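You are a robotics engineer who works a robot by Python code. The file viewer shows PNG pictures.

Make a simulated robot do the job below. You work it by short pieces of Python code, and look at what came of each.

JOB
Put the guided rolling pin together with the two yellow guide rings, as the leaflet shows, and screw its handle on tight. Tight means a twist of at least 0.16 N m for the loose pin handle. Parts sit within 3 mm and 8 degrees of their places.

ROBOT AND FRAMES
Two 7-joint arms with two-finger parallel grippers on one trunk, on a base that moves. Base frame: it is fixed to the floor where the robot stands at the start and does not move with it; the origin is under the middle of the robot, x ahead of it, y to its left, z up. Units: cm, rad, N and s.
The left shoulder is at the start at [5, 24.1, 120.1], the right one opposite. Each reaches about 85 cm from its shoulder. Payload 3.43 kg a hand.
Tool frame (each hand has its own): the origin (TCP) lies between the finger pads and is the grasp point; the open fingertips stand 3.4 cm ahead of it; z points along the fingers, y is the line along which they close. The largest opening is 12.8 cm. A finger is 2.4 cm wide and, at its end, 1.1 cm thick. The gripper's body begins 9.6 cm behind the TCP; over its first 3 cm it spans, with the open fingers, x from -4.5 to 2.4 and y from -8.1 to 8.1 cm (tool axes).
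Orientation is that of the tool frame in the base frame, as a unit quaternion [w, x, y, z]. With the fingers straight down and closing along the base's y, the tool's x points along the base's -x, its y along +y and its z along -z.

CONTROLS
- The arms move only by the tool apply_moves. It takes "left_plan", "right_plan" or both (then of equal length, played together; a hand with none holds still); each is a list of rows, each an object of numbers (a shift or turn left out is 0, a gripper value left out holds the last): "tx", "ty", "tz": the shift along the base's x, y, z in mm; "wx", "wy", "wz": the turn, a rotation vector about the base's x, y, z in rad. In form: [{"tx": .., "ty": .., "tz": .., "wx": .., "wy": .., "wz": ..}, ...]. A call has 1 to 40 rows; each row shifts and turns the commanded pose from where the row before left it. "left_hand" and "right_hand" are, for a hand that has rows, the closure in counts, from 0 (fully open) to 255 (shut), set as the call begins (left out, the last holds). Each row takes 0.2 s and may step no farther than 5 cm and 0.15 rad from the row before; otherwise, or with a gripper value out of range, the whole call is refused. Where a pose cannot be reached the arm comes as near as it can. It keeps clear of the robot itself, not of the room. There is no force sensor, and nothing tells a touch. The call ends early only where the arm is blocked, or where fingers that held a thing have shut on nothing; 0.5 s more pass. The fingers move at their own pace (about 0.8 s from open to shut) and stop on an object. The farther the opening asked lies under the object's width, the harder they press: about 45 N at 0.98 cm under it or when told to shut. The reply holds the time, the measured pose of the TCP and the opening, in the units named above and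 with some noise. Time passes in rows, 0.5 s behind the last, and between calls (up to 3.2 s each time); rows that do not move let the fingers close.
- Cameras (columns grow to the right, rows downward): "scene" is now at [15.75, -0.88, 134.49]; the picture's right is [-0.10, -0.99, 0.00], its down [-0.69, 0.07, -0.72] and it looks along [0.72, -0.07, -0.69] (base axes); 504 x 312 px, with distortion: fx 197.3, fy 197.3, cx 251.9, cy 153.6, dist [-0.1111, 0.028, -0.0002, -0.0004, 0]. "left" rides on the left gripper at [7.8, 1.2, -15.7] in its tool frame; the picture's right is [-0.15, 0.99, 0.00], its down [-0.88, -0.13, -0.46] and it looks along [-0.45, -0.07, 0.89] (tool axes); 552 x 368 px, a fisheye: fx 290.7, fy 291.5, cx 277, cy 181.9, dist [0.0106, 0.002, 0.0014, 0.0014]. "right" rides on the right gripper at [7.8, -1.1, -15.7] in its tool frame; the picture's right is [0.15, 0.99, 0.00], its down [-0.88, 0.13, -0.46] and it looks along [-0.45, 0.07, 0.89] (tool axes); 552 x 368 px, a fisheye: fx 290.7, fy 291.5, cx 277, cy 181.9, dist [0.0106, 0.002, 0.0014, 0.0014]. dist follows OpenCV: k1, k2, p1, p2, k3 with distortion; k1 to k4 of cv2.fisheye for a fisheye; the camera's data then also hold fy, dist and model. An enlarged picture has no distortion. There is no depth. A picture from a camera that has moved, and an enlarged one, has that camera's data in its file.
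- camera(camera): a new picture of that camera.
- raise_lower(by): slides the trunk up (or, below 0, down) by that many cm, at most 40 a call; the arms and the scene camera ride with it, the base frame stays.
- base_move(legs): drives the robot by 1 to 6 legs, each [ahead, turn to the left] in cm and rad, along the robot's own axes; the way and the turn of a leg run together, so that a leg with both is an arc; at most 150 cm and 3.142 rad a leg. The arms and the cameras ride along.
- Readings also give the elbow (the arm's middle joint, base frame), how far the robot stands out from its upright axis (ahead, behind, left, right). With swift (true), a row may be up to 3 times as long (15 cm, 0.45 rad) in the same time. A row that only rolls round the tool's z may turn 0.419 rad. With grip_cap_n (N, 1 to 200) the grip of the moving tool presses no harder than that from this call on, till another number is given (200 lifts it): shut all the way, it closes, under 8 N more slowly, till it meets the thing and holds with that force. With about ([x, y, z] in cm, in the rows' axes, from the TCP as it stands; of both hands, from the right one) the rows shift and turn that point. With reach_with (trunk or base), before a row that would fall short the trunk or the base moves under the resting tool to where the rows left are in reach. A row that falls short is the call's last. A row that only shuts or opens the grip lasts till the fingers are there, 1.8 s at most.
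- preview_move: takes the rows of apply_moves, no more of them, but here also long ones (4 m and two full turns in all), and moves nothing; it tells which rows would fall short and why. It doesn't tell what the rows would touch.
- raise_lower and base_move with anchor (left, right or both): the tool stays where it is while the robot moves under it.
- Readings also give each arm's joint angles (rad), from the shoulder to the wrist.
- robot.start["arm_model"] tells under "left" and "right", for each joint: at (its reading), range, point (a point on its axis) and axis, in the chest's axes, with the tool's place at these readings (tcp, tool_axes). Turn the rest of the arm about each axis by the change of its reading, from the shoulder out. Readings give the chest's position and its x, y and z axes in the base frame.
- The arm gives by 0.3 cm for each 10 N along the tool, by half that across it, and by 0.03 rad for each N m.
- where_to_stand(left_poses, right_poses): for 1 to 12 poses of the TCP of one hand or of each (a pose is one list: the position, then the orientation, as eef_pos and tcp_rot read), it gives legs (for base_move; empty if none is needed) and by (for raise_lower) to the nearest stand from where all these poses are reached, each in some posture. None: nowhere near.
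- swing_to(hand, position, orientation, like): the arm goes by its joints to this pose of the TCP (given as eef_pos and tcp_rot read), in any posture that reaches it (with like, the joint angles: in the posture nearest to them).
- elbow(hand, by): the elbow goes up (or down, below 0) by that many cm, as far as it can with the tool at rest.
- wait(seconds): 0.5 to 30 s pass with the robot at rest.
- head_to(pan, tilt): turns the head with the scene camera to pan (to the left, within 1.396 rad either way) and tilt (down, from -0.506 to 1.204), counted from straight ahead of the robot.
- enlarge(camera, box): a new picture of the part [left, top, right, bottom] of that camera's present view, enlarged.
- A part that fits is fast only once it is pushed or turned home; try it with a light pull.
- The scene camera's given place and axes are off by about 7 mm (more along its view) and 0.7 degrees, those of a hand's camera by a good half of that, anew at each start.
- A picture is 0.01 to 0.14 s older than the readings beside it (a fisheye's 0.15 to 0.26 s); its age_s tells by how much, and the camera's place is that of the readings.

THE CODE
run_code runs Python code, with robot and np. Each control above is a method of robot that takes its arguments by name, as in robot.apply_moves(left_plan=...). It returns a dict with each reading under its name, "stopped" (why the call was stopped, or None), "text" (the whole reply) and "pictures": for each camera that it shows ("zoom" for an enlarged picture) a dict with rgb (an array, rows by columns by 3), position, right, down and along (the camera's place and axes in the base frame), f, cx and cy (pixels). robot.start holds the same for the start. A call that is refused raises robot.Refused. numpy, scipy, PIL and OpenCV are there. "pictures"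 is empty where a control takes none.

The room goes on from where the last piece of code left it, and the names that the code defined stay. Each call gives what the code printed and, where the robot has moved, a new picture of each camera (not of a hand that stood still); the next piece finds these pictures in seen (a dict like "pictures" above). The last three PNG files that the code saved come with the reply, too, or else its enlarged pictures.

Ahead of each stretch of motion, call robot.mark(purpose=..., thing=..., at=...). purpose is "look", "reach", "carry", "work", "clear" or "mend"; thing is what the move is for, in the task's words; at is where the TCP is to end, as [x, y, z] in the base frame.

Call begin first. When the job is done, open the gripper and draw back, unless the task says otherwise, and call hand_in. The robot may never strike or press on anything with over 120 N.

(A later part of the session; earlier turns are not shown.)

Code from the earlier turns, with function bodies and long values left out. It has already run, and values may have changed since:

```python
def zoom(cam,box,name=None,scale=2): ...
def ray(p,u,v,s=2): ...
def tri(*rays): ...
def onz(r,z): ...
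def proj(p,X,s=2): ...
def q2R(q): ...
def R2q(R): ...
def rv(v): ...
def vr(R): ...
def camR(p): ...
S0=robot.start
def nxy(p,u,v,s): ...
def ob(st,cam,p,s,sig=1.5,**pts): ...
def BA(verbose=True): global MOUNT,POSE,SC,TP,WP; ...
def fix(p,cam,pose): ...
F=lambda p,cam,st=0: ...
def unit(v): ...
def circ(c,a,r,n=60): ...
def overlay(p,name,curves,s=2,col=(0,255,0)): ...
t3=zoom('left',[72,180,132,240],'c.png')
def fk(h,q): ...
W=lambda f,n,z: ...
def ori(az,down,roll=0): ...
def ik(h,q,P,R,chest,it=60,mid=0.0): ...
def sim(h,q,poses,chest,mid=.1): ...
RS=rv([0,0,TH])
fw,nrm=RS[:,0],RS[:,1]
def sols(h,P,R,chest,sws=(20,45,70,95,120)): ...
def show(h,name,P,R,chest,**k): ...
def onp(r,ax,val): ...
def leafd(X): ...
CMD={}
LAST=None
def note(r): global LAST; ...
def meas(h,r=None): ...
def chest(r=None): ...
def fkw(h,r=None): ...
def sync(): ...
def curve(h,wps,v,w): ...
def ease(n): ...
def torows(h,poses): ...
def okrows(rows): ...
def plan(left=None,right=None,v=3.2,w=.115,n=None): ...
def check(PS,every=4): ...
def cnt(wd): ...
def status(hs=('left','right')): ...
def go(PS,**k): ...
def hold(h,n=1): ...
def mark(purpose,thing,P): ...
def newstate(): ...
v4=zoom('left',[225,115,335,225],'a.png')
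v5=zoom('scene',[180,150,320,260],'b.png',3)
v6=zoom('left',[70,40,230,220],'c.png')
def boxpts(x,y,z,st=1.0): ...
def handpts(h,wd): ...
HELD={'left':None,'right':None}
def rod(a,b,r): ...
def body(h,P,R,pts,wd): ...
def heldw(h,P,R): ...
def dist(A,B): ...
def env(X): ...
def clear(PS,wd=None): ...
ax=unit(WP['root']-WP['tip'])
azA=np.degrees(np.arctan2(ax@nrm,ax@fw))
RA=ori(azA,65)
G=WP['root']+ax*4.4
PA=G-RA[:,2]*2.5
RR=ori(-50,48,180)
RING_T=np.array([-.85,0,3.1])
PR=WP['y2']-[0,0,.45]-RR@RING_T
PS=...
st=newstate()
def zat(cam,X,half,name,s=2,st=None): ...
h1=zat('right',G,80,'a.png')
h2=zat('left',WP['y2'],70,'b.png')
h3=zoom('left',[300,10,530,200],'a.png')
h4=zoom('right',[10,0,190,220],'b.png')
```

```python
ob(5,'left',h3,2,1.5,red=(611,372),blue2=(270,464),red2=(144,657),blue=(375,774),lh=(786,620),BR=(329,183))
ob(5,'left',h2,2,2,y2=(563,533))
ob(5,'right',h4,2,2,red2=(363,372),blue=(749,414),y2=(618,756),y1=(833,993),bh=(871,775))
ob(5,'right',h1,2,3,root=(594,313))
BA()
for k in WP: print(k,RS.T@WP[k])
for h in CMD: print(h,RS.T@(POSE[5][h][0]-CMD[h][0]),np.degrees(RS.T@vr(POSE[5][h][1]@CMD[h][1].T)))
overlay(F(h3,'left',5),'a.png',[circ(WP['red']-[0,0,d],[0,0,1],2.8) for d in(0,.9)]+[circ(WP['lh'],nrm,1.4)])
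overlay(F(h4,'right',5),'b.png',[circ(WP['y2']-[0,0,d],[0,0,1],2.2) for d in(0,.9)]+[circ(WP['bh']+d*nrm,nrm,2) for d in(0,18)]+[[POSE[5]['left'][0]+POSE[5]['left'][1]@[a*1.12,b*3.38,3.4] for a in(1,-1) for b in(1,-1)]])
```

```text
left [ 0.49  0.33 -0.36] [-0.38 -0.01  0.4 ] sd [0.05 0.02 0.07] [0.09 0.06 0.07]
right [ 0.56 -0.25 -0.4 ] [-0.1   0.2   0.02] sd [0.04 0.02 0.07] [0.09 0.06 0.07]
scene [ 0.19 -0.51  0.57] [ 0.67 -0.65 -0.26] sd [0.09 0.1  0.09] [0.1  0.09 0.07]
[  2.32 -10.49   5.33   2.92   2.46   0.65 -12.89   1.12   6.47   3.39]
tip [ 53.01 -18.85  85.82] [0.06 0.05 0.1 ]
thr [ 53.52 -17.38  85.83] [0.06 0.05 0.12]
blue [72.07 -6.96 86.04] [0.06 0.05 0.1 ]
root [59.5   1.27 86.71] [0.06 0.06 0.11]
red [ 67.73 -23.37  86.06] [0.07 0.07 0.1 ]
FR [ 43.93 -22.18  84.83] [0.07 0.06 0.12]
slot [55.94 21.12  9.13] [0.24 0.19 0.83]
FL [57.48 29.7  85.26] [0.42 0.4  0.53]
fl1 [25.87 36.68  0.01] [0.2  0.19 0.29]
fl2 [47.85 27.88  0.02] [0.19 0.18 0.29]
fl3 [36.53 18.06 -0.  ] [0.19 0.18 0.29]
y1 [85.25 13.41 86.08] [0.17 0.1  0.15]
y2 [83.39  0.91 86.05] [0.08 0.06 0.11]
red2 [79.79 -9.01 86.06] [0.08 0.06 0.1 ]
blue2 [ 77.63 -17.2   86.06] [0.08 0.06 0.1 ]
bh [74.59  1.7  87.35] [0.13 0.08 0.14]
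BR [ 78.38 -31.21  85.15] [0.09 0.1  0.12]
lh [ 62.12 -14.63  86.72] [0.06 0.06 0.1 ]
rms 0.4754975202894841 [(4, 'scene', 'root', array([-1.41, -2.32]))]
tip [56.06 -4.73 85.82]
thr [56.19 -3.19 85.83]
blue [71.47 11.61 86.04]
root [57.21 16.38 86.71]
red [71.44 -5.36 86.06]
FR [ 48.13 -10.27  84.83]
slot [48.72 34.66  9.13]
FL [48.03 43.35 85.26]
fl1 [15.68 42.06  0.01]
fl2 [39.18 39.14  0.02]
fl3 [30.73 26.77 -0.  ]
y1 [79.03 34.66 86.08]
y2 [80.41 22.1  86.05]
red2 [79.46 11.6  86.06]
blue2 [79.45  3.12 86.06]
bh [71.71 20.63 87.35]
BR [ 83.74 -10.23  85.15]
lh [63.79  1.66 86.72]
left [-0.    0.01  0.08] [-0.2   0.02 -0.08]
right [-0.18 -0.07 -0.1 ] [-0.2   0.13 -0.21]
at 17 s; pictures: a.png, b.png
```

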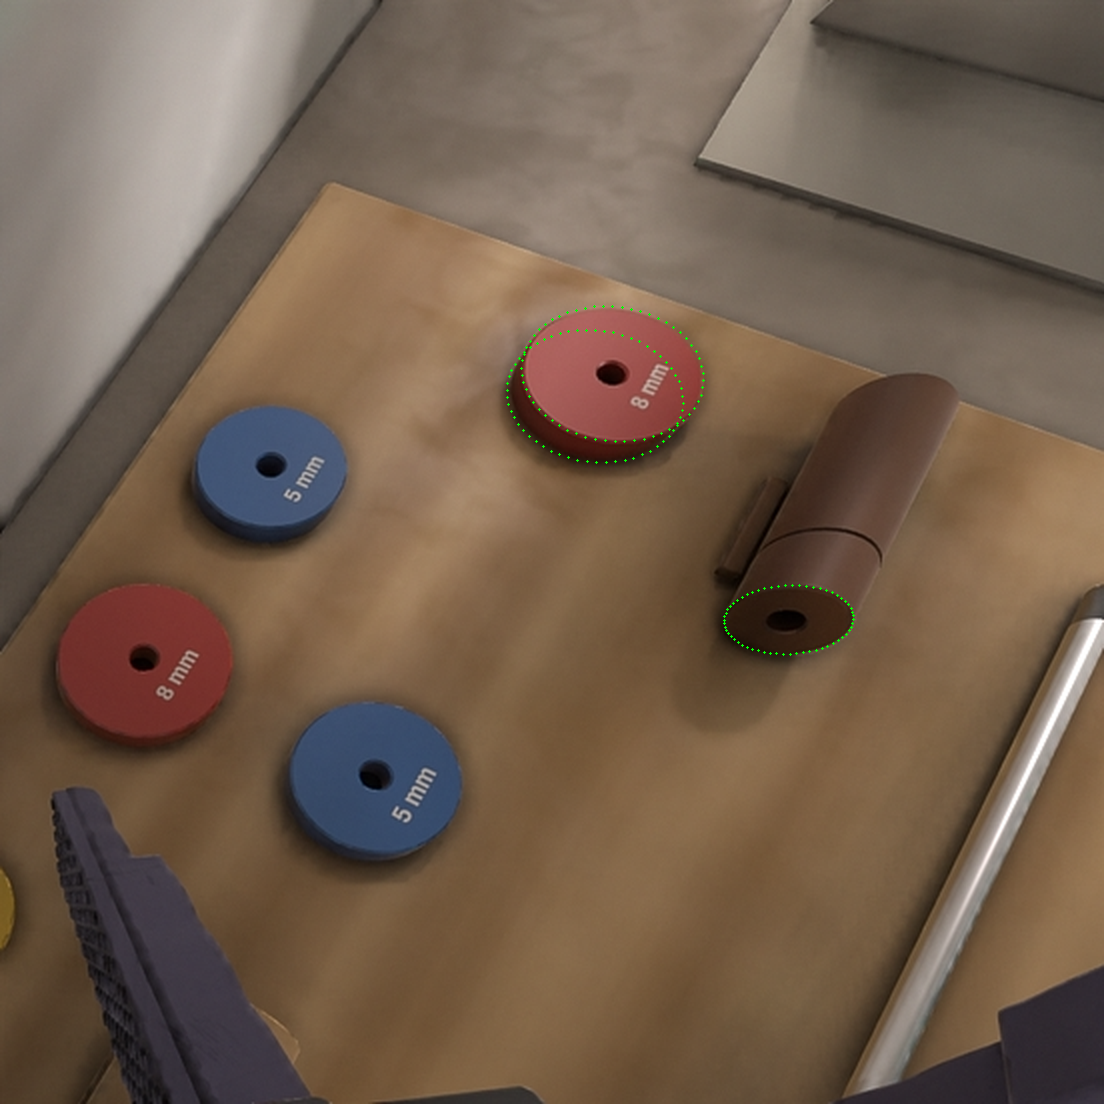

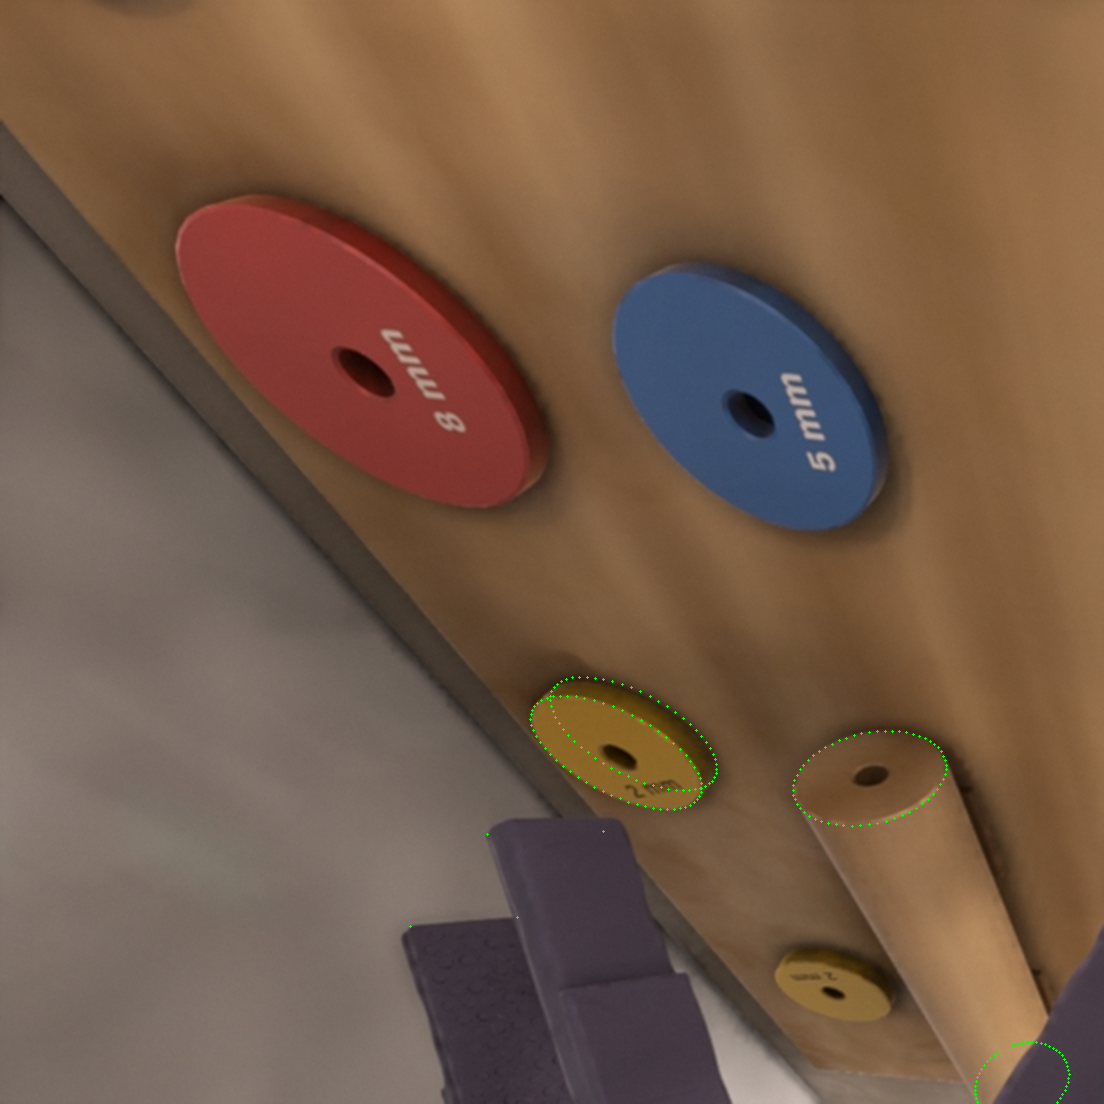

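```python
ZB=85.29
OFF={h:POSE[5][h][0]-CMD[h][0] for h in CMD}
ax=unit(WP['root']-WP['tip']);G=WP['root']+ax*4.4
PA=G-RA[:,2]*2.4-OFF['right']
RING_T=np.array([-.93,0,3.14]);PR=WP['y2']*[1,1,0]+[0,0,ZB+.4]-RR@RING_T-OFF['left']
PS=plan(left=[(PR+[0,0,1.5],RR),(PR,RR)],right=[(PA,RA)],v=1.3);check(PS,7);clear(PS)
mark('reach','axle with its fixed handle (right), first yellow guide ring (left)',PA)
go(PS)
go(hold('right'),right_hand=255)
st=newstate();print(st)
h1=zat('right',G,90,'a.png');h2=zat('left',WP['y2'],75,'b.png');h3=zat('right',WP['y2'],35,'c.png')
overlay(h1,'a.png',[circ(WP['root'],ax,1.4),circ(WP['root']+8.5*ax,ax,1.4),circ(WP['root']-3*ax,ax,.4,20)])
overlay(h2,'b.png',[circ(WP['y2'],[0,0,1],2.2),circ(WP['y2'],[0,0,1],.45,20)])
```

```text
every row is in reach
l 6 [ 1.28  0.61 -1.47  0.82 -1.04  0.93 -1.12] e0.000 tcp [79.5 23.2 88.6] el [ 40.  34. 113.] wr [ 69.  35. 106.] cam [ 75.  26. 106.]
r 6 [ 1.4  -0.22 -1.68  1.11  1.45 -1.    0.  ] e0.000 tcp [57.6 19.8 89.2] el [ 54. -20. 115.] wr [ 57.  10. 111.] cam [ 58.   5. 100.]
{'l_back': (1.8, 6), 'l_table': (0.1, 6), 'r_table': (0.5, 6), 'arms': (6.9, 6)}
t 18.9 stopped None chest [13.81, -14.44, 120.04]
left fnz [79.44 23.1  88.8 ] err [-0.07 -0.08  0.24] fk err [ 0.04 -0.12  0.17] deg [-0.23  0.01 -0.11] grip 6.6 q [ 1.28  0.61 -1.46  0.83 -1.04  0.94 -1.11] el [ 40.1  34.4 112.6]
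right fnz [57.53 19.68 89.09] err [-0.05 -0.14 -0.08] fk err [-0.02 -0.3  -0.1 ] deg [-0.21  0.16 -0.35] grip 6.49 q [ 1.4  -0.21 -1.67  1.12  1.44 -1.01  0.01] el [ 53.7 -19.9 114.8]
t 19.8 stopped None chest [13.82, -14.44, 120.04]
right fnz [57.5  19.68 89.08] err [-0.07 -0.14 -0.09] fk err [-0.  -0.3 -0.1] deg [-0.19  0.01 -0.39] grip 2.67 q [ 1.4  -0.21 -1.67  1.12  1.44 -1.01  0.01] el [ 53.7 -19.9 114.8]
6
at 20 s; pictures: scene, right, left, c.png, a.png, b.png
```

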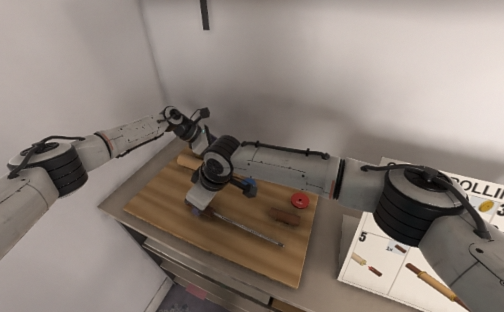

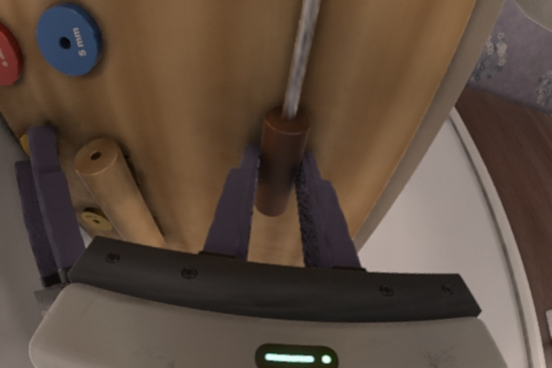

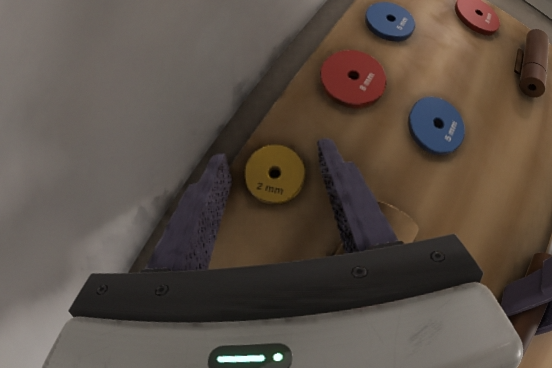

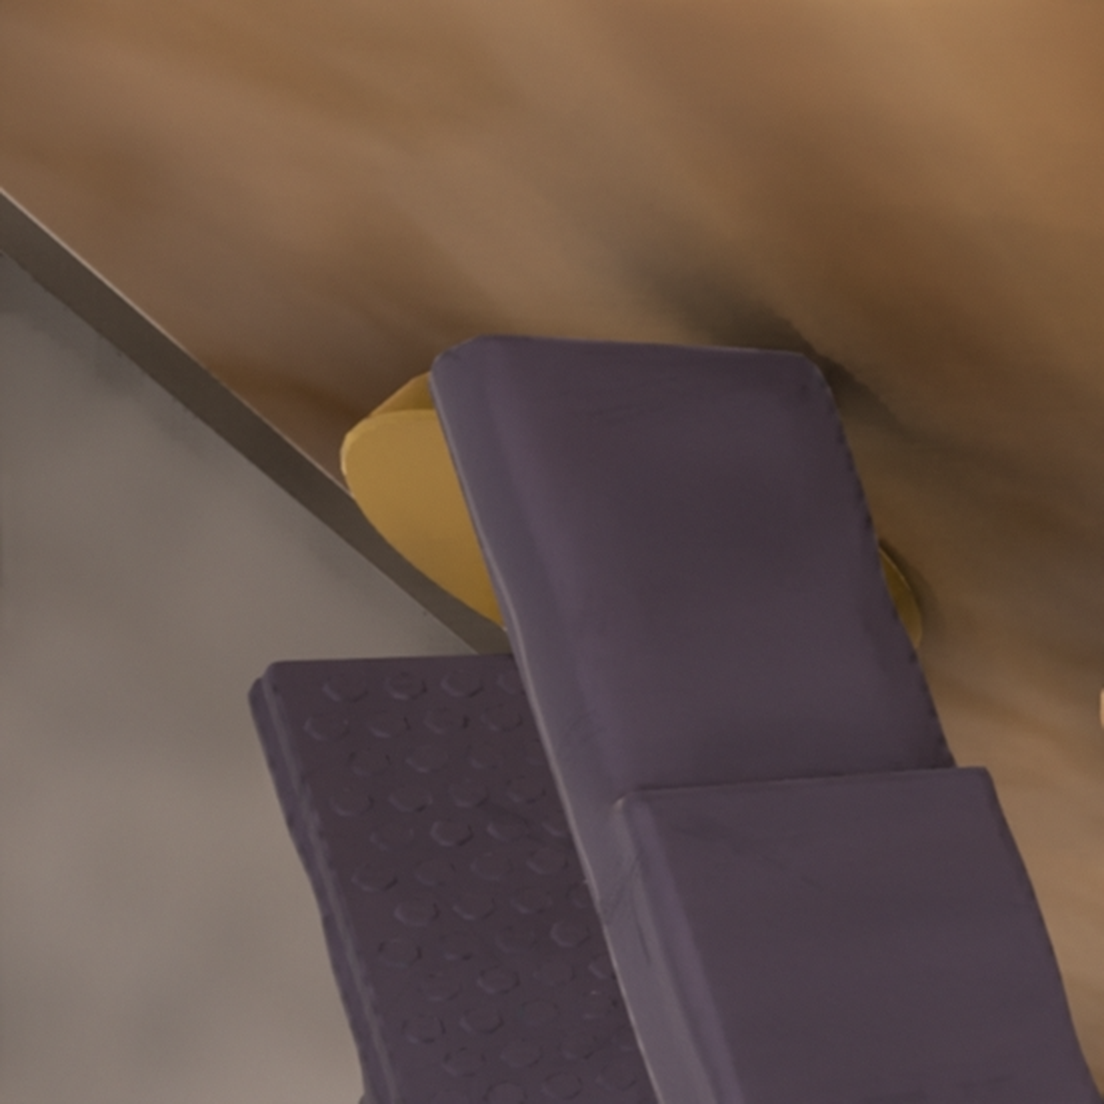

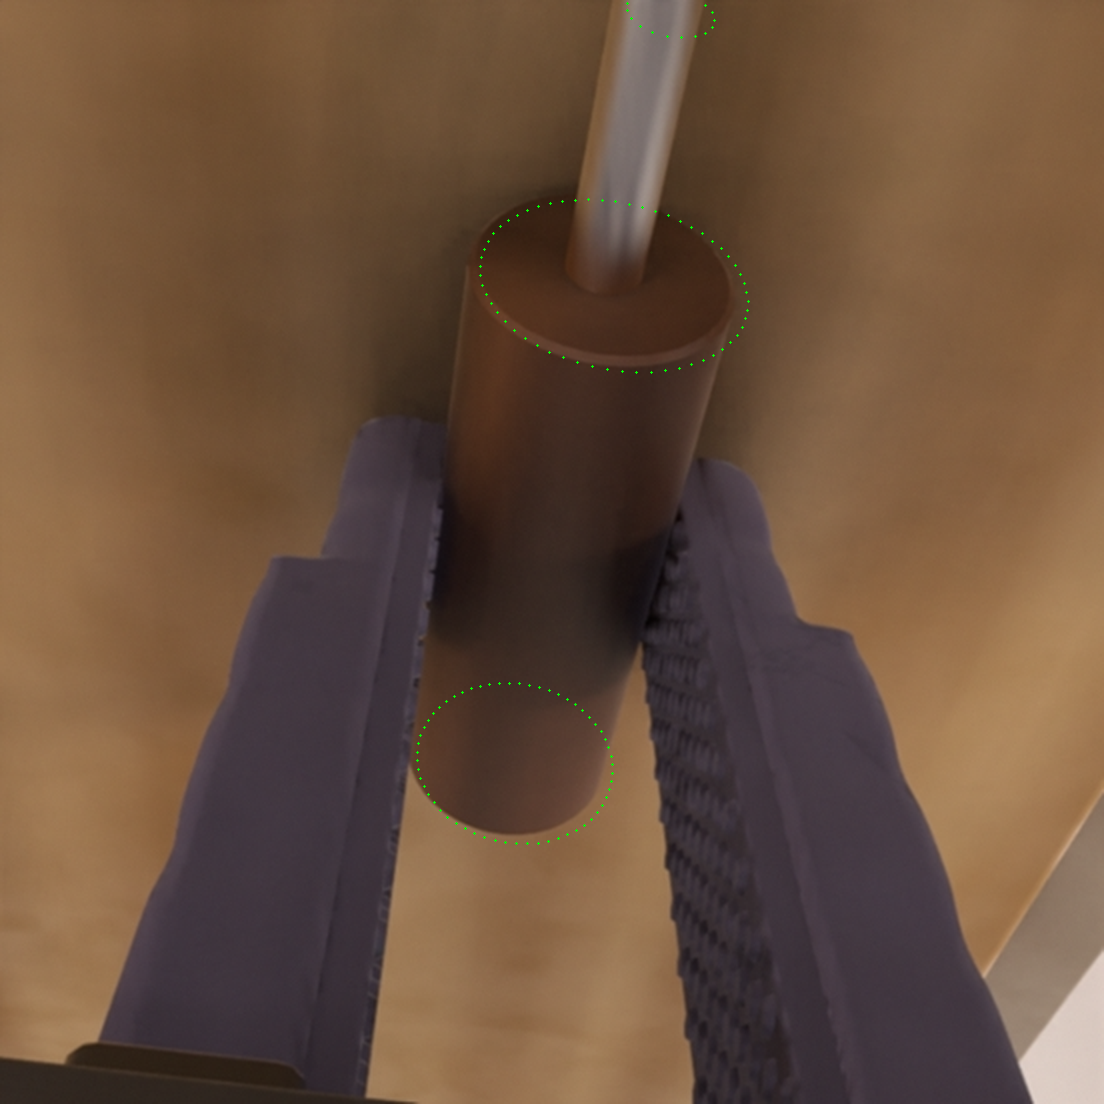

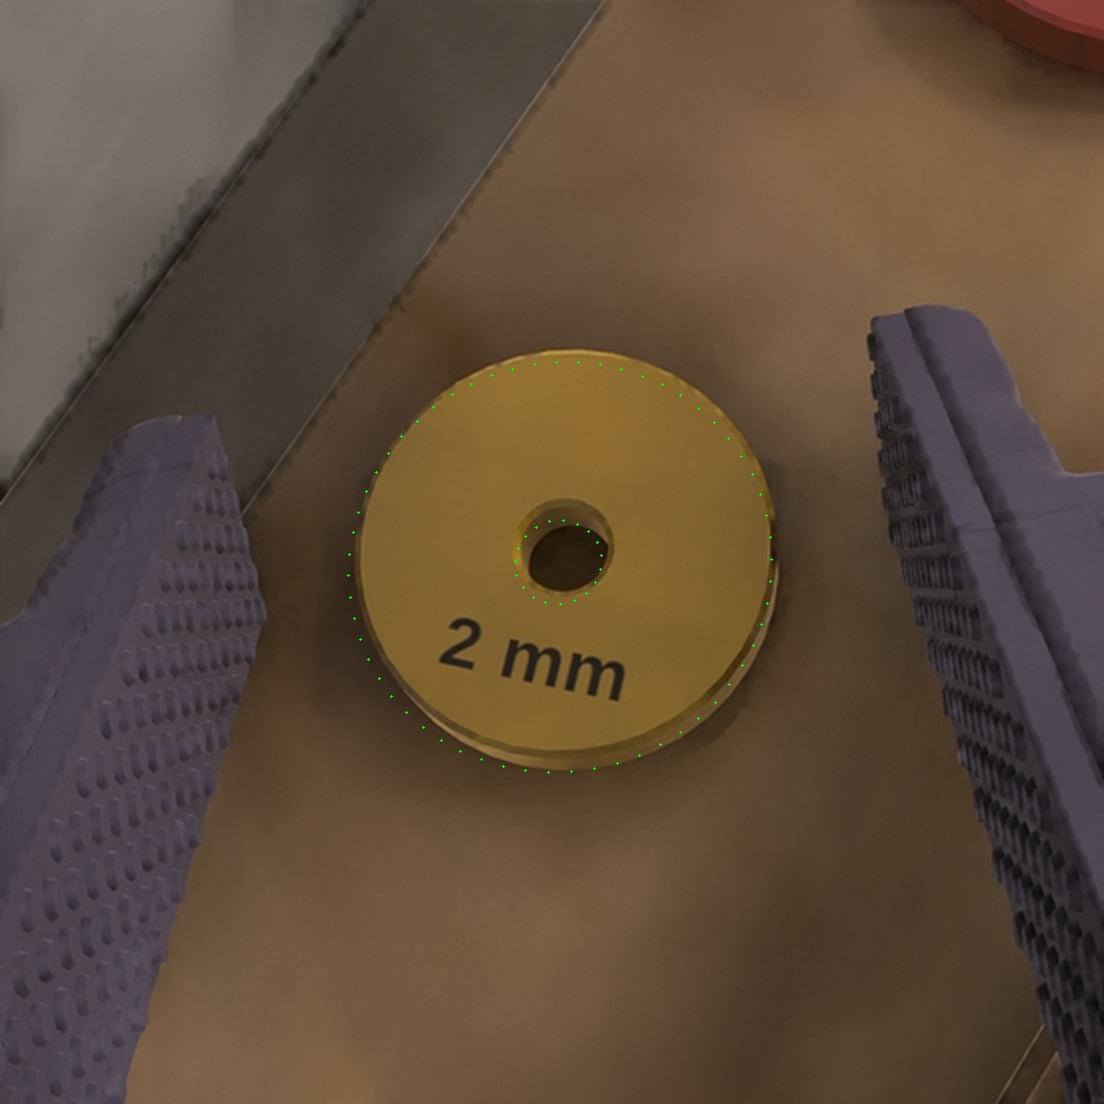

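```python
I3=(np.zeros(3),np.eye(3))
T=lambda p,cam: fix(p,cam,I3)
Pl,Rl=POSE[6]['left'];X=onz(ray(h2,563,548),WP['y2'][2]);print('ring top in tool',Rl.T@(X-Pl),'corner z',(Pl+Rl@[-1.15,0,3.4])[2]-ZB)
o,d=ray(T(h1,'right'),605,270);print('root in tool (y=0)',o-d*o[1]/d[1]);Pr,Rr=POSE[6]['right'];print(Rr.T@(WP['root']-Pr),Rr.T@(WP['tip']-Pr))
mark('reach','first yellow guide ring',PR)
go({'left':[(CMD['left'][0]+[0,0,-.1]+W(.06,-.07,0),RR)]},left_hand=255,grip_cap_n=15)
h2=zat('left',WP['y2'],75,'b.png')
```

```text
ring top in tool [-0.71 -0.04  2.96] corner z 0.1453627426569568
root in tool (y=0) [4.07 0.   0.63]
[3.93 0.13 0.79] [23.5   0.03 -7.26]
t 20.8 stopped None chest [13.81, -14.43, 120.04]
left fnz [79.48 23.11 88.7 ] err [-0.09  0.01  0.24] fk err [-0.01 -0.19  0.23] deg [-0.15 -0.19  0.24] grip 5.7 q [ 1.28  0.61 -1.46  0.83 -1.05  0.93 -1.11] el [ 40.1  34.4 112.6]
at 22 s; pictures: scene, left, b.png
```

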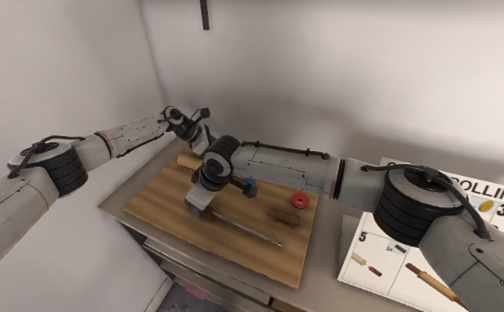

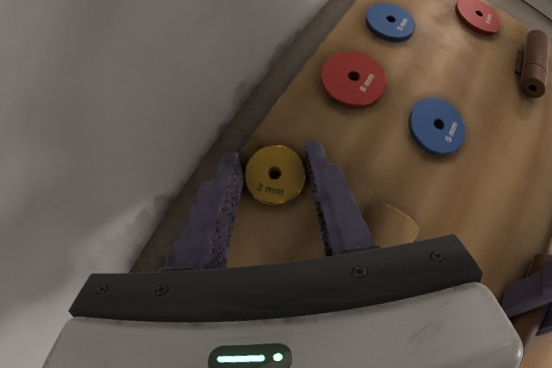

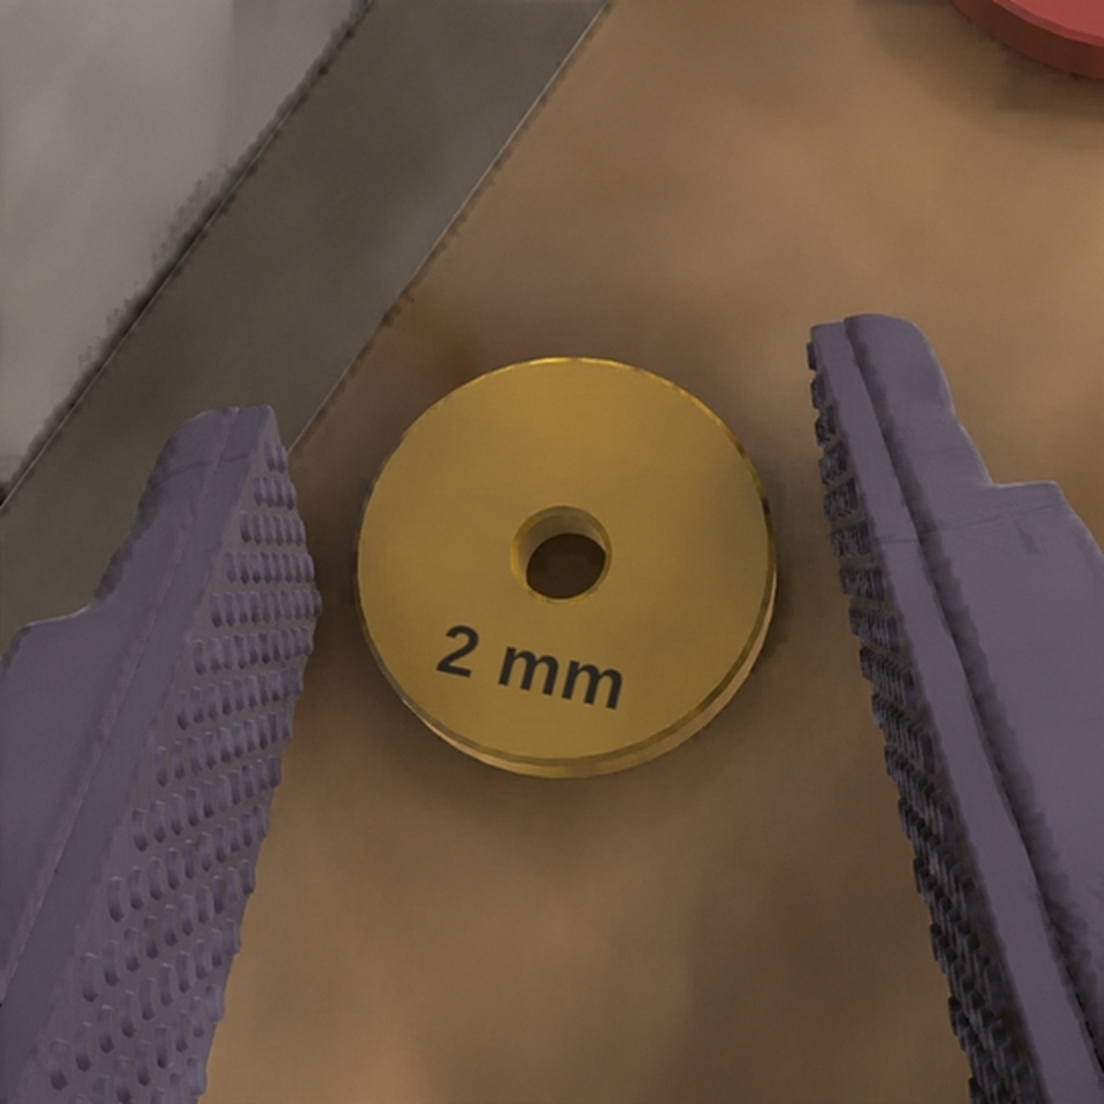

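```python
h2=zat('left',WP['y2'],75,'b.png')
ROOT_T=np.array([4.07,0,.63]);AX_T=unit([19.57,0,-8.05]);LAX=21.16
HELD['right']=np.vstack([rod(ROOT_T,ROOT_T+AX_T*LAX,.4),rod(ROOT_T,ROOT_T-AX_T*7.1,1.4)])
HELD['left']=np.c_[circ(RING_T,[.669,0,-.743],1.8,12),np.full(12,.4)]
RS_R=ori(45,22.36,180);PS_R=W(56,2.5,94.45)-RS_R@ROOT_T;print(RS_R@AX_T)
TIP=PS_R+RS_R@(ROOT_T+AX_T*LAX)
RT=ori(-60,48,180);PH=TIP+[0,0,2.0]-4*W(np.cos(np.radians(-60)),np.sin(np.radians(-60)),0)-RT@RING_T
def slerp(A,B,t): return rv(vr(B@A.T)*t)@A
PS=plan(right=[(CMD['right'][0]+W(0,-1,4),slerp(RA,RS_R,.04)),(W(55,7,95.5),slerp(RA,RS_R,.5)),(PS_R,RS_R)],
        left=[(CMD['left'][0]+W(-.5,.5,6),RR),(W(68,22,108),ori(-55,48,180)),(PH,RT)])
check(PS,3);clear(PS,dict(left=4.4))
for P,R in PS['right'][::3]: print(RS.T@(P+R@(ROOT_T+AX_T*LAX)),RS.T@(P+R@(ROOT_T-AX_T*8.5)))
```

```text
[0. 0. 1.]
every row is in reach
l 2 [ 1.34  0.65 -1.47  0.9  -1.06  0.97 -1.05] e0.000 tcp [79.4 23.5 92.2] el [ 39.  36. 114.] wr [ 69.  36. 110.] cam [ 75.  26. 110.]
l 5 [ 1.44  0.75 -1.48  1.07 -1.09  1.02 -0.92] e0.000 tcp [77.7 23.5 98. ] el [ 38.  38. 117.] wr [ 68.  36. 116.] cam [ 74.  26. 115.]
l 8 [ 1.53  0.9  -1.48  1.32 -1.11  1.07 -0.8 ] e0.000 tcp [ 73.3  23.  103.1] el [ 34.  41. 119.] wr [ 64.  36. 121.] cam [ 69.  26. 121.]
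l 11 [ 1.61  1.03 -1.46  1.53 -1.1   1.13 -0.71] e0.000 tcp [ 68.4  22.1 107.6] el [ 30.  42. 121.] wr [ 59.  35. 125.] cam [ 64.  25. 125.]
l 14 [ 1.69  1.11 -1.44  1.69 -1.09  1.18 -0.6 ] e0.000 tcp [ 64.4  20.3 111.6] el [ 28.  43. 122.] wr [ 56.  33. 129.] cam [ 61.  23. 129.]
l 17 [ 1.77  1.15 -1.4   1.85 -1.08  1.21 -0.45] e0.000 tcp [ 60.5  16.8 115.1] el [ 27.  44. 123.] wr [ 52.  30. 133.] cam [ 57.  20. 133.]
l 20 [ 1.85  1.13 -1.37  2.   -1.06  1.22 -0.27] e0.000 tcp [ 56.6  12.  118.3] el [ 27.  43. 125.] wr [ 48.  26. 136.] cam [ 53.  15. 136.]
l 23 [ 1.93  1.07 -1.34  2.1  -1.06  1.21 -0.09] e0.000 tcp [ 53.5   7.6 120.4] el [ 28.  43. 126.] wr [ 46.  21. 138.] cam [ 50.  11. 138.]
l 24 [ 1.94  1.07 -1.34  2.1  -1.06  1.21 -0.08] e0.000 tcp [ 53.3   7.2 120.6] el [ 28.  43. 126.] wr [ 45.  21. 138.] cam [ 50.  10. 138.]
r 2 [ 1.5  -0.18 -1.65  1.23  1.44 -1.09 -0.02] e0.000 tcp [57.6 18.4 93.4] el [ 54. -21. 118.] wr [ 56.   9. 115.] cam [ 58.   5. 105.]
r 5 [ 1.61 -0.13 -1.73  1.45  1.34 -1.14 -0.1 ] e0.000 tcp [56.9 14.8 94.6] el [ 55. -22. 121.] wr [ 52.   7. 116.] cam [ 58.   3. 108.]
r 8 [ 1.72 -0.08 -1.82  1.71  1.19 -1.18 -0.16] e0.000 tcp [55.9 10.8 95.3] el [ 55. -24. 124.] wr [ 47.   4. 116.] cam [ 56.   0. 110.]
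r 11 [ 1.81 -0.06 -1.93  1.93  1.   -1.22 -0.19] e0.000 tcp [55.1  7.5 95.5] el [ 55. -24. 127.] wr [ 43.   0. 114.] cam [ 54.  -1. 111.]
r 14 [ 1.88 -0.09 -2.06  2.08  0.77 -1.28 -0.2 ] e0.000 tcp [54.8  5.3 95.3] el [ 55. -24. 128.] wr [ 40.  -3. 112.] cam [ 51.  -3. 111.]
r 17 [ 1.91 -0.15 -2.24  2.2   0.52 -1.34 -0.23] e0.000 tcp [54.6  3.3 94.3] el [ 54. -22. 129.] wr [ 38.  -7. 108.] cam [ 49.  -4. 110.]
r 20 [ 1.92 -0.25 -2.46  2.25  0.24 -1.43 -0.28] e0.000 tcp [54.5  1.8 92.7] el [ 53. -19. 129.] wr [ 38. -11. 104.] cam [ 47.  -5. 108.]
r 23 [ 1.77 -0.15 -2.57  2.23 -0.06 -1.5  -0.59] e0.001 tcp [54.5  1.  91.1] el [ 55. -22. 124.] wr [ 39. -14. 100.] cam [ 45.  -6. 105.]
r 24 [ 1.74 -0.12 -2.57  2.23 -0.09 -1.5  -0.64] e0.000 tcp [54.5  1.  90.9] el [ 55. -23. 124.] wr [ 39. -14. 100.] cam [ 45.  -6. 105.]
{'l_wall': (3.3, 17), 'l_back': (2.6, 0), 'l_shelf': (4.2, 15), 'l_table': (0.6, 0), 'lheld_back': (4.0, 0), 'lheld_table': (0.5, 0), 'r_leaf': (8.4, 24), 'r_shelf': (6.9, 15), 'r_table': (1.3, 0), 'rheld_leaf': (8.9, 8), 'rheld_table': (0.9, 24), 'arms': (7.1, 0), 'rheld_larm': (4.1, 24), 'held_held': (2.2, 24)}
[56.64 -4.92 86.94] [57.8  24.7  88.15]
[60.74 -7.23 92.78] [57.22 22.2  91.6 ]
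[65.72 -9.33 98.11] [55.83 17.94 91.94]
[ 68.68  -9.56 104.01] [54.56 13.44 91.7 ]
[ 69.2   -8.32 109.1 ] [54.17  9.99 91.25]
[ 67.95  -5.95 113.14] [54.38  7.31 90.34]
[ 64.72  -2.68 115.78] [54.83  4.93 88.87]
[ 59.49   0.81 116.33] [55.54  3.13 87.03]
[ 56.     2.5  115.61] [56.    2.5  85.95]
at 22 s; pictures: scene, b.png
```

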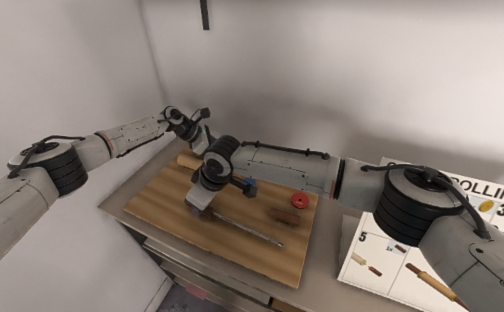

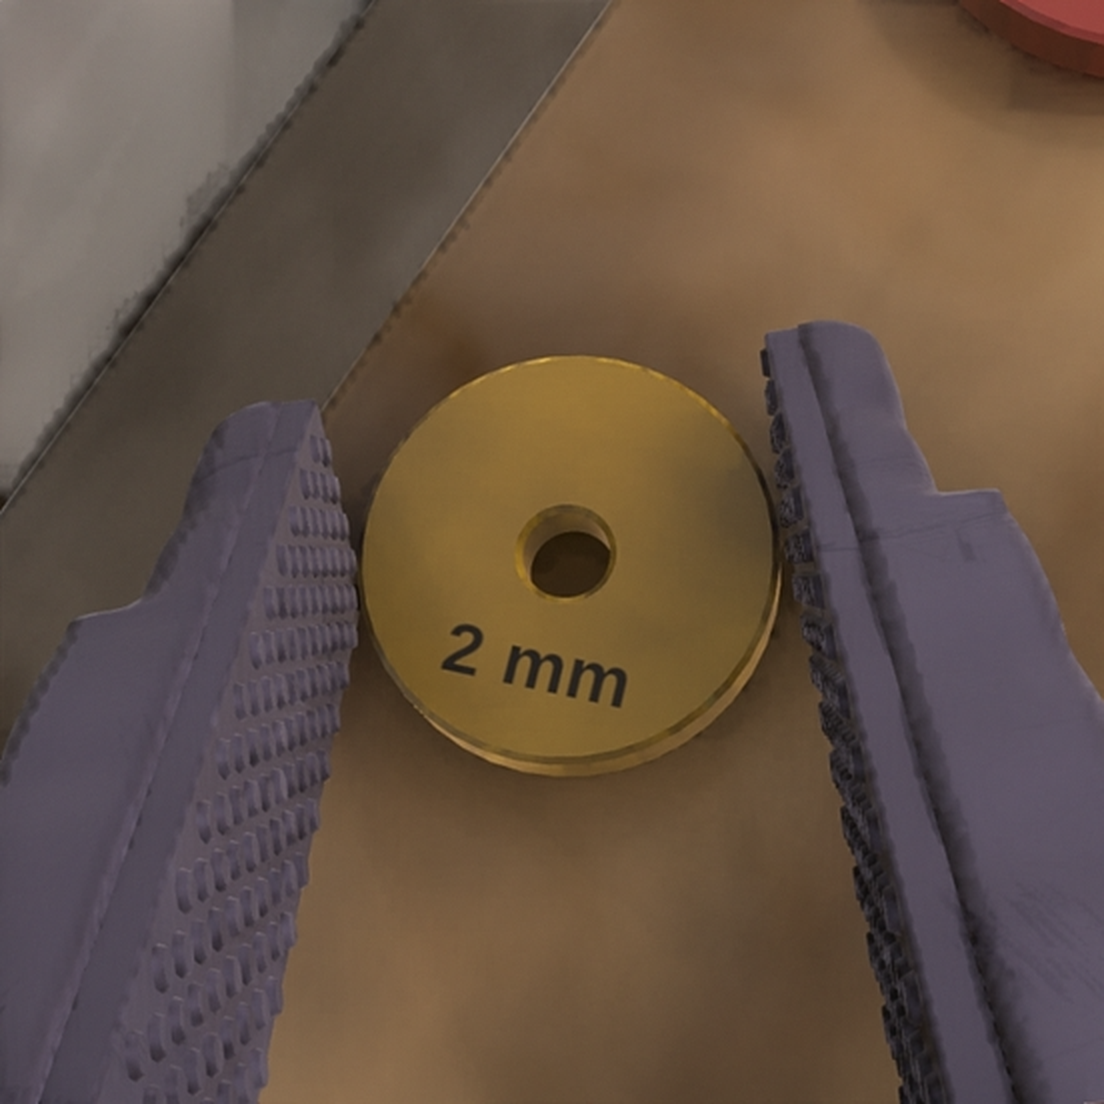

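```python
go(hold('left'),left_hand=255)
RS_R=ori(55,22.36,180);PS_R=W(56,2.5,94.45)-RS_R@ROOT_T
PS=plan(right=[(CMD['right'][0]+W(0,-1,4),slerp(RA,RS_R,.04)),(W(55,7,95.5),slerp(RA,RS_R,.5)),(PS_R,RS_R)],
        left=[(CMD['left'][0]+W(-.5,.3,6),RR),(W(67.5,20,108),ori(-53,48,180)),(PH,RT)])
check(PS,5);clear(PS,dict(left=4.4))
for P,R in PS['right'][::3]: print(RS.T@(P+R@(ROOT_T+AX_T*LAX)),RS.T@(P+R@(ROOT_T-AX_T*8.5)))
```

```text
t 22.0 stopped None chest [13.8, -14.44, 120.04]
left fnz [79.47 23.12 88.71] err [-0.1   0.01  0.25] fk err [-0.01 -0.2   0.24] deg [-0.2  -0.26 -0.09] grip 4.28 q [ 1.28  0.61 -1.46  0.83 -1.05  0.93 -1.11] el [ 40.1  34.4 112.6]
every row is in reach
l 4 [ 1.4   0.7  -1.48  0.99 -1.08  0.99 -0.97] e0.000 tcp [78.8 23.4 95.7] el [ 39.  37. 116.] wr [ 69.  35. 113.] cam [ 75.  26. 113.]
l 9 [ 1.55  0.93 -1.5   1.4  -1.14  1.03 -0.72] e0.000 tcp [ 72.5  21.8 103.6] el [ 33.  41. 120.] wr [ 63.  34. 121.] cam [ 68.  24. 121.]
l 14 [ 1.68  1.09 -1.47  1.72 -1.14  1.11 -0.52] e0.000 tcp [ 65.3  18.8 110.2] el [ 29.  43. 122.] wr [ 56.  32. 128.] cam [ 61.  22. 128.]
l 19 [ 1.81  1.13 -1.41  1.95 -1.11  1.18 -0.31] e0.000 tcp [ 59.   13.7 116. ] el [ 27.  43. 124.] wr [ 50.  27. 134.] cam [ 55.  17. 134.]
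l 24 [ 1.94  1.07 -1.35  2.1  -1.06  1.21 -0.09] e0.000 tcp [ 53.5   7.5 120.4] el [ 28.  43. 126.] wr [ 46.  21. 138.] cam [ 50.  11. 138.]
l 25 [ 1.94  1.07 -1.34  2.1  -1.05  1.21 -0.08] e0.000 tcp [ 53.3   7.2 120.6] el [ 28.  43. 127.] wr [ 45.  21. 138.] cam [ 50.  10. 138.]
r 4 [ 1.57 -0.13 -1.7   1.39  1.36 -1.1  -0.07] e0.000 tcp [57.2 16.2 94.3] el [ 55. -22. 120.] wr [ 53.   8. 116.] cam [ 58.   3. 107.]
r 9 [ 1.74 -0.03 -1.86  1.82  1.07 -1.14 -0.16] e0.000 tcp [55.6 10.  95.4] el [ 56. -25. 125.] wr [ 46.   2. 115.] cam [ 56.  -1. 110.]
r 14 [ 1.85 -0.01 -2.06  2.11  0.69 -1.2  -0.22] e0.000 tcp [54.9  5.6 95.4] el [ 55. -26. 128.] wr [ 41.  -5. 112.] cam [ 53.  -3. 111.]
r 19 [ 1.89 -0.06 -2.37  2.26  0.19 -1.28 -0.32] e0.000 tcp [54.8  2.5 93.7] el [ 55. -25. 128.] wr [ 40. -11. 106.] cam [ 50.  -6. 109.]
r 24 [ 1.73  0.08 -2.57  2.24 -0.34 -1.28 -0.75] e0.000 tcp [54.8  0.8 91.1] el [ 57. -29. 123.] wr [ 42. -17. 100.] cam [ 47.  -8. 105.]
r 25 [ 1.71  0.1  -2.57  2.23 -0.36 -1.27 -0.79] e0.000 tcp [54.8  0.8 90.9] el [ 57. -30. 123.] wr [ 42. -17. 100.] cam [ 47.  -8. 105.]
{'l_wall': (3.5, 18), 'l_back': (2.6, 0), 'l_shelf': (4.5, 16), 'l_table': (0.5, 0), 'lheld_back': (4.0, 0), 'lheld_table': (0.5, 0), 'r_leaf': (6.3, 25), 'r_shelf': (6.5, 17), 'r_table': (1.3, 0), 'rheld_table': (0.9, 25), 'arms': (7.1, 0), 'rheld_larm': (4.1, 25), 'held_held': (2.2, 25)}
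[56.66 -4.91 86.91] [57.8  24.7  88.15]
[60.95 -7.13 92.39] [57.2  22.28 91.65]
[66.09 -9.04 97.18] [55.8  18.3  92.08]
[ 69.39  -9.19 102.76] [54.46 14.04 91.91]
[ 70.32  -7.92 107.92] [53.93 10.54 91.48]
[ 69.5   -5.66 112.15] [54.15  7.9  90.69]
[ 66.7   -2.71 115.15] [54.59  5.51 89.35]
[ 61.81   0.33 116.37] [55.26  3.59 87.63]
[ 56.49   2.36 115.74] [55.94  2.56 86.08]
at 22 s; pictures: scene
```

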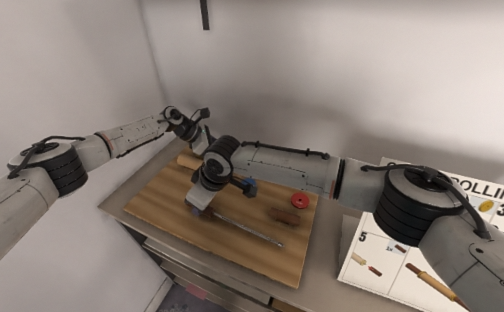

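```python
mark('carry','first yellow guide ring to the tip of the upright axle',PH)
go(PS)
st=newstate();print(st)
h1=zat('scene',TIP+[-1,1.5,-2],50,'a.png',3);h2=zat('left',TIP+[-.5,1.5,0],90,'b.png');h3=zat('right',PS_R+RS_R@ROOT_T,90,'c.png')
```

```text
t 26.8 stopped stopped in row 22 (left hand): the held thing left the tool; the commanded pose is now the measured one chest [13.84, -14.44, 120.09]
left fnz [ 57.96  12.47 117.13] err [ 4.67  5.29 -3.44] fk err [ 4.63  5.21 -3.49] deg [-0.15 -0.19  2.83] grip 2.51 q [ 1.84  1.13 -1.41  1.99 -1.1   1.18 -0.26] el [ 27.2  43.3 124.5]
right fnz [54.83  2.04 93.38] err [0.05 1.29 2.45] fk err [0.06 1.15 2.32] deg [  6.75  19.01 -18.37] grip 2.67 q [ 1.86 -0.04 -2.42  2.27  0.08 -1.3  -0.39] el [ 55.2 -25.2 127.9]
time_s: 26.8
left_eef_pos: [59.23, -2.69, 117.13]
left_tcp_rot: [0.211, 0.755, -0.548, 0.292]
left_grip_width: 2.51
left_joint angles: [1.845, 1.126, -1.405, 1.99, -1.103, 1.18, -0.258]
left_elbow: [37.29, 34.99, 124.49]
right_eef_pos: [53.54, -11.98, 93.38]
right_tcp_rot: [-0.221, 0.86, 0.075, 0.454]
right_grip_width: 2.67
right_joint angles: [1.864, -0.04, -2.423, 2.274, 0.084, -1.299, -0.393]
right_elbow: [46.93, -38.44, 127.93]
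left joints allow a turn about the tool's z of: [2.793, -3.316]
right joints allow a turn about the tool's z of: [5.236, -0.524]
trunk travel left (down, up): [-37.3, 2.8]
robot x, y, heading: [14.13, -14.32, -0.077]
stands out: [48.4, 28.0, 57.7, 30.0]
chest position: [13.84, -14.44, 120.09]
chest axes: [[0.9967, -0.0808, -0.0001], [0.0808, 0.9967, 0.0], [0.0001, -0.0001, 1.0]]
head pan, tilt: [0.202, 0.719]
stopped in row 22 (left hand): the held thing left the tool; the commanded pose is now the measured one
7
at 28 s; pictures: scene, right, left, a.png, b.png, c.png
```

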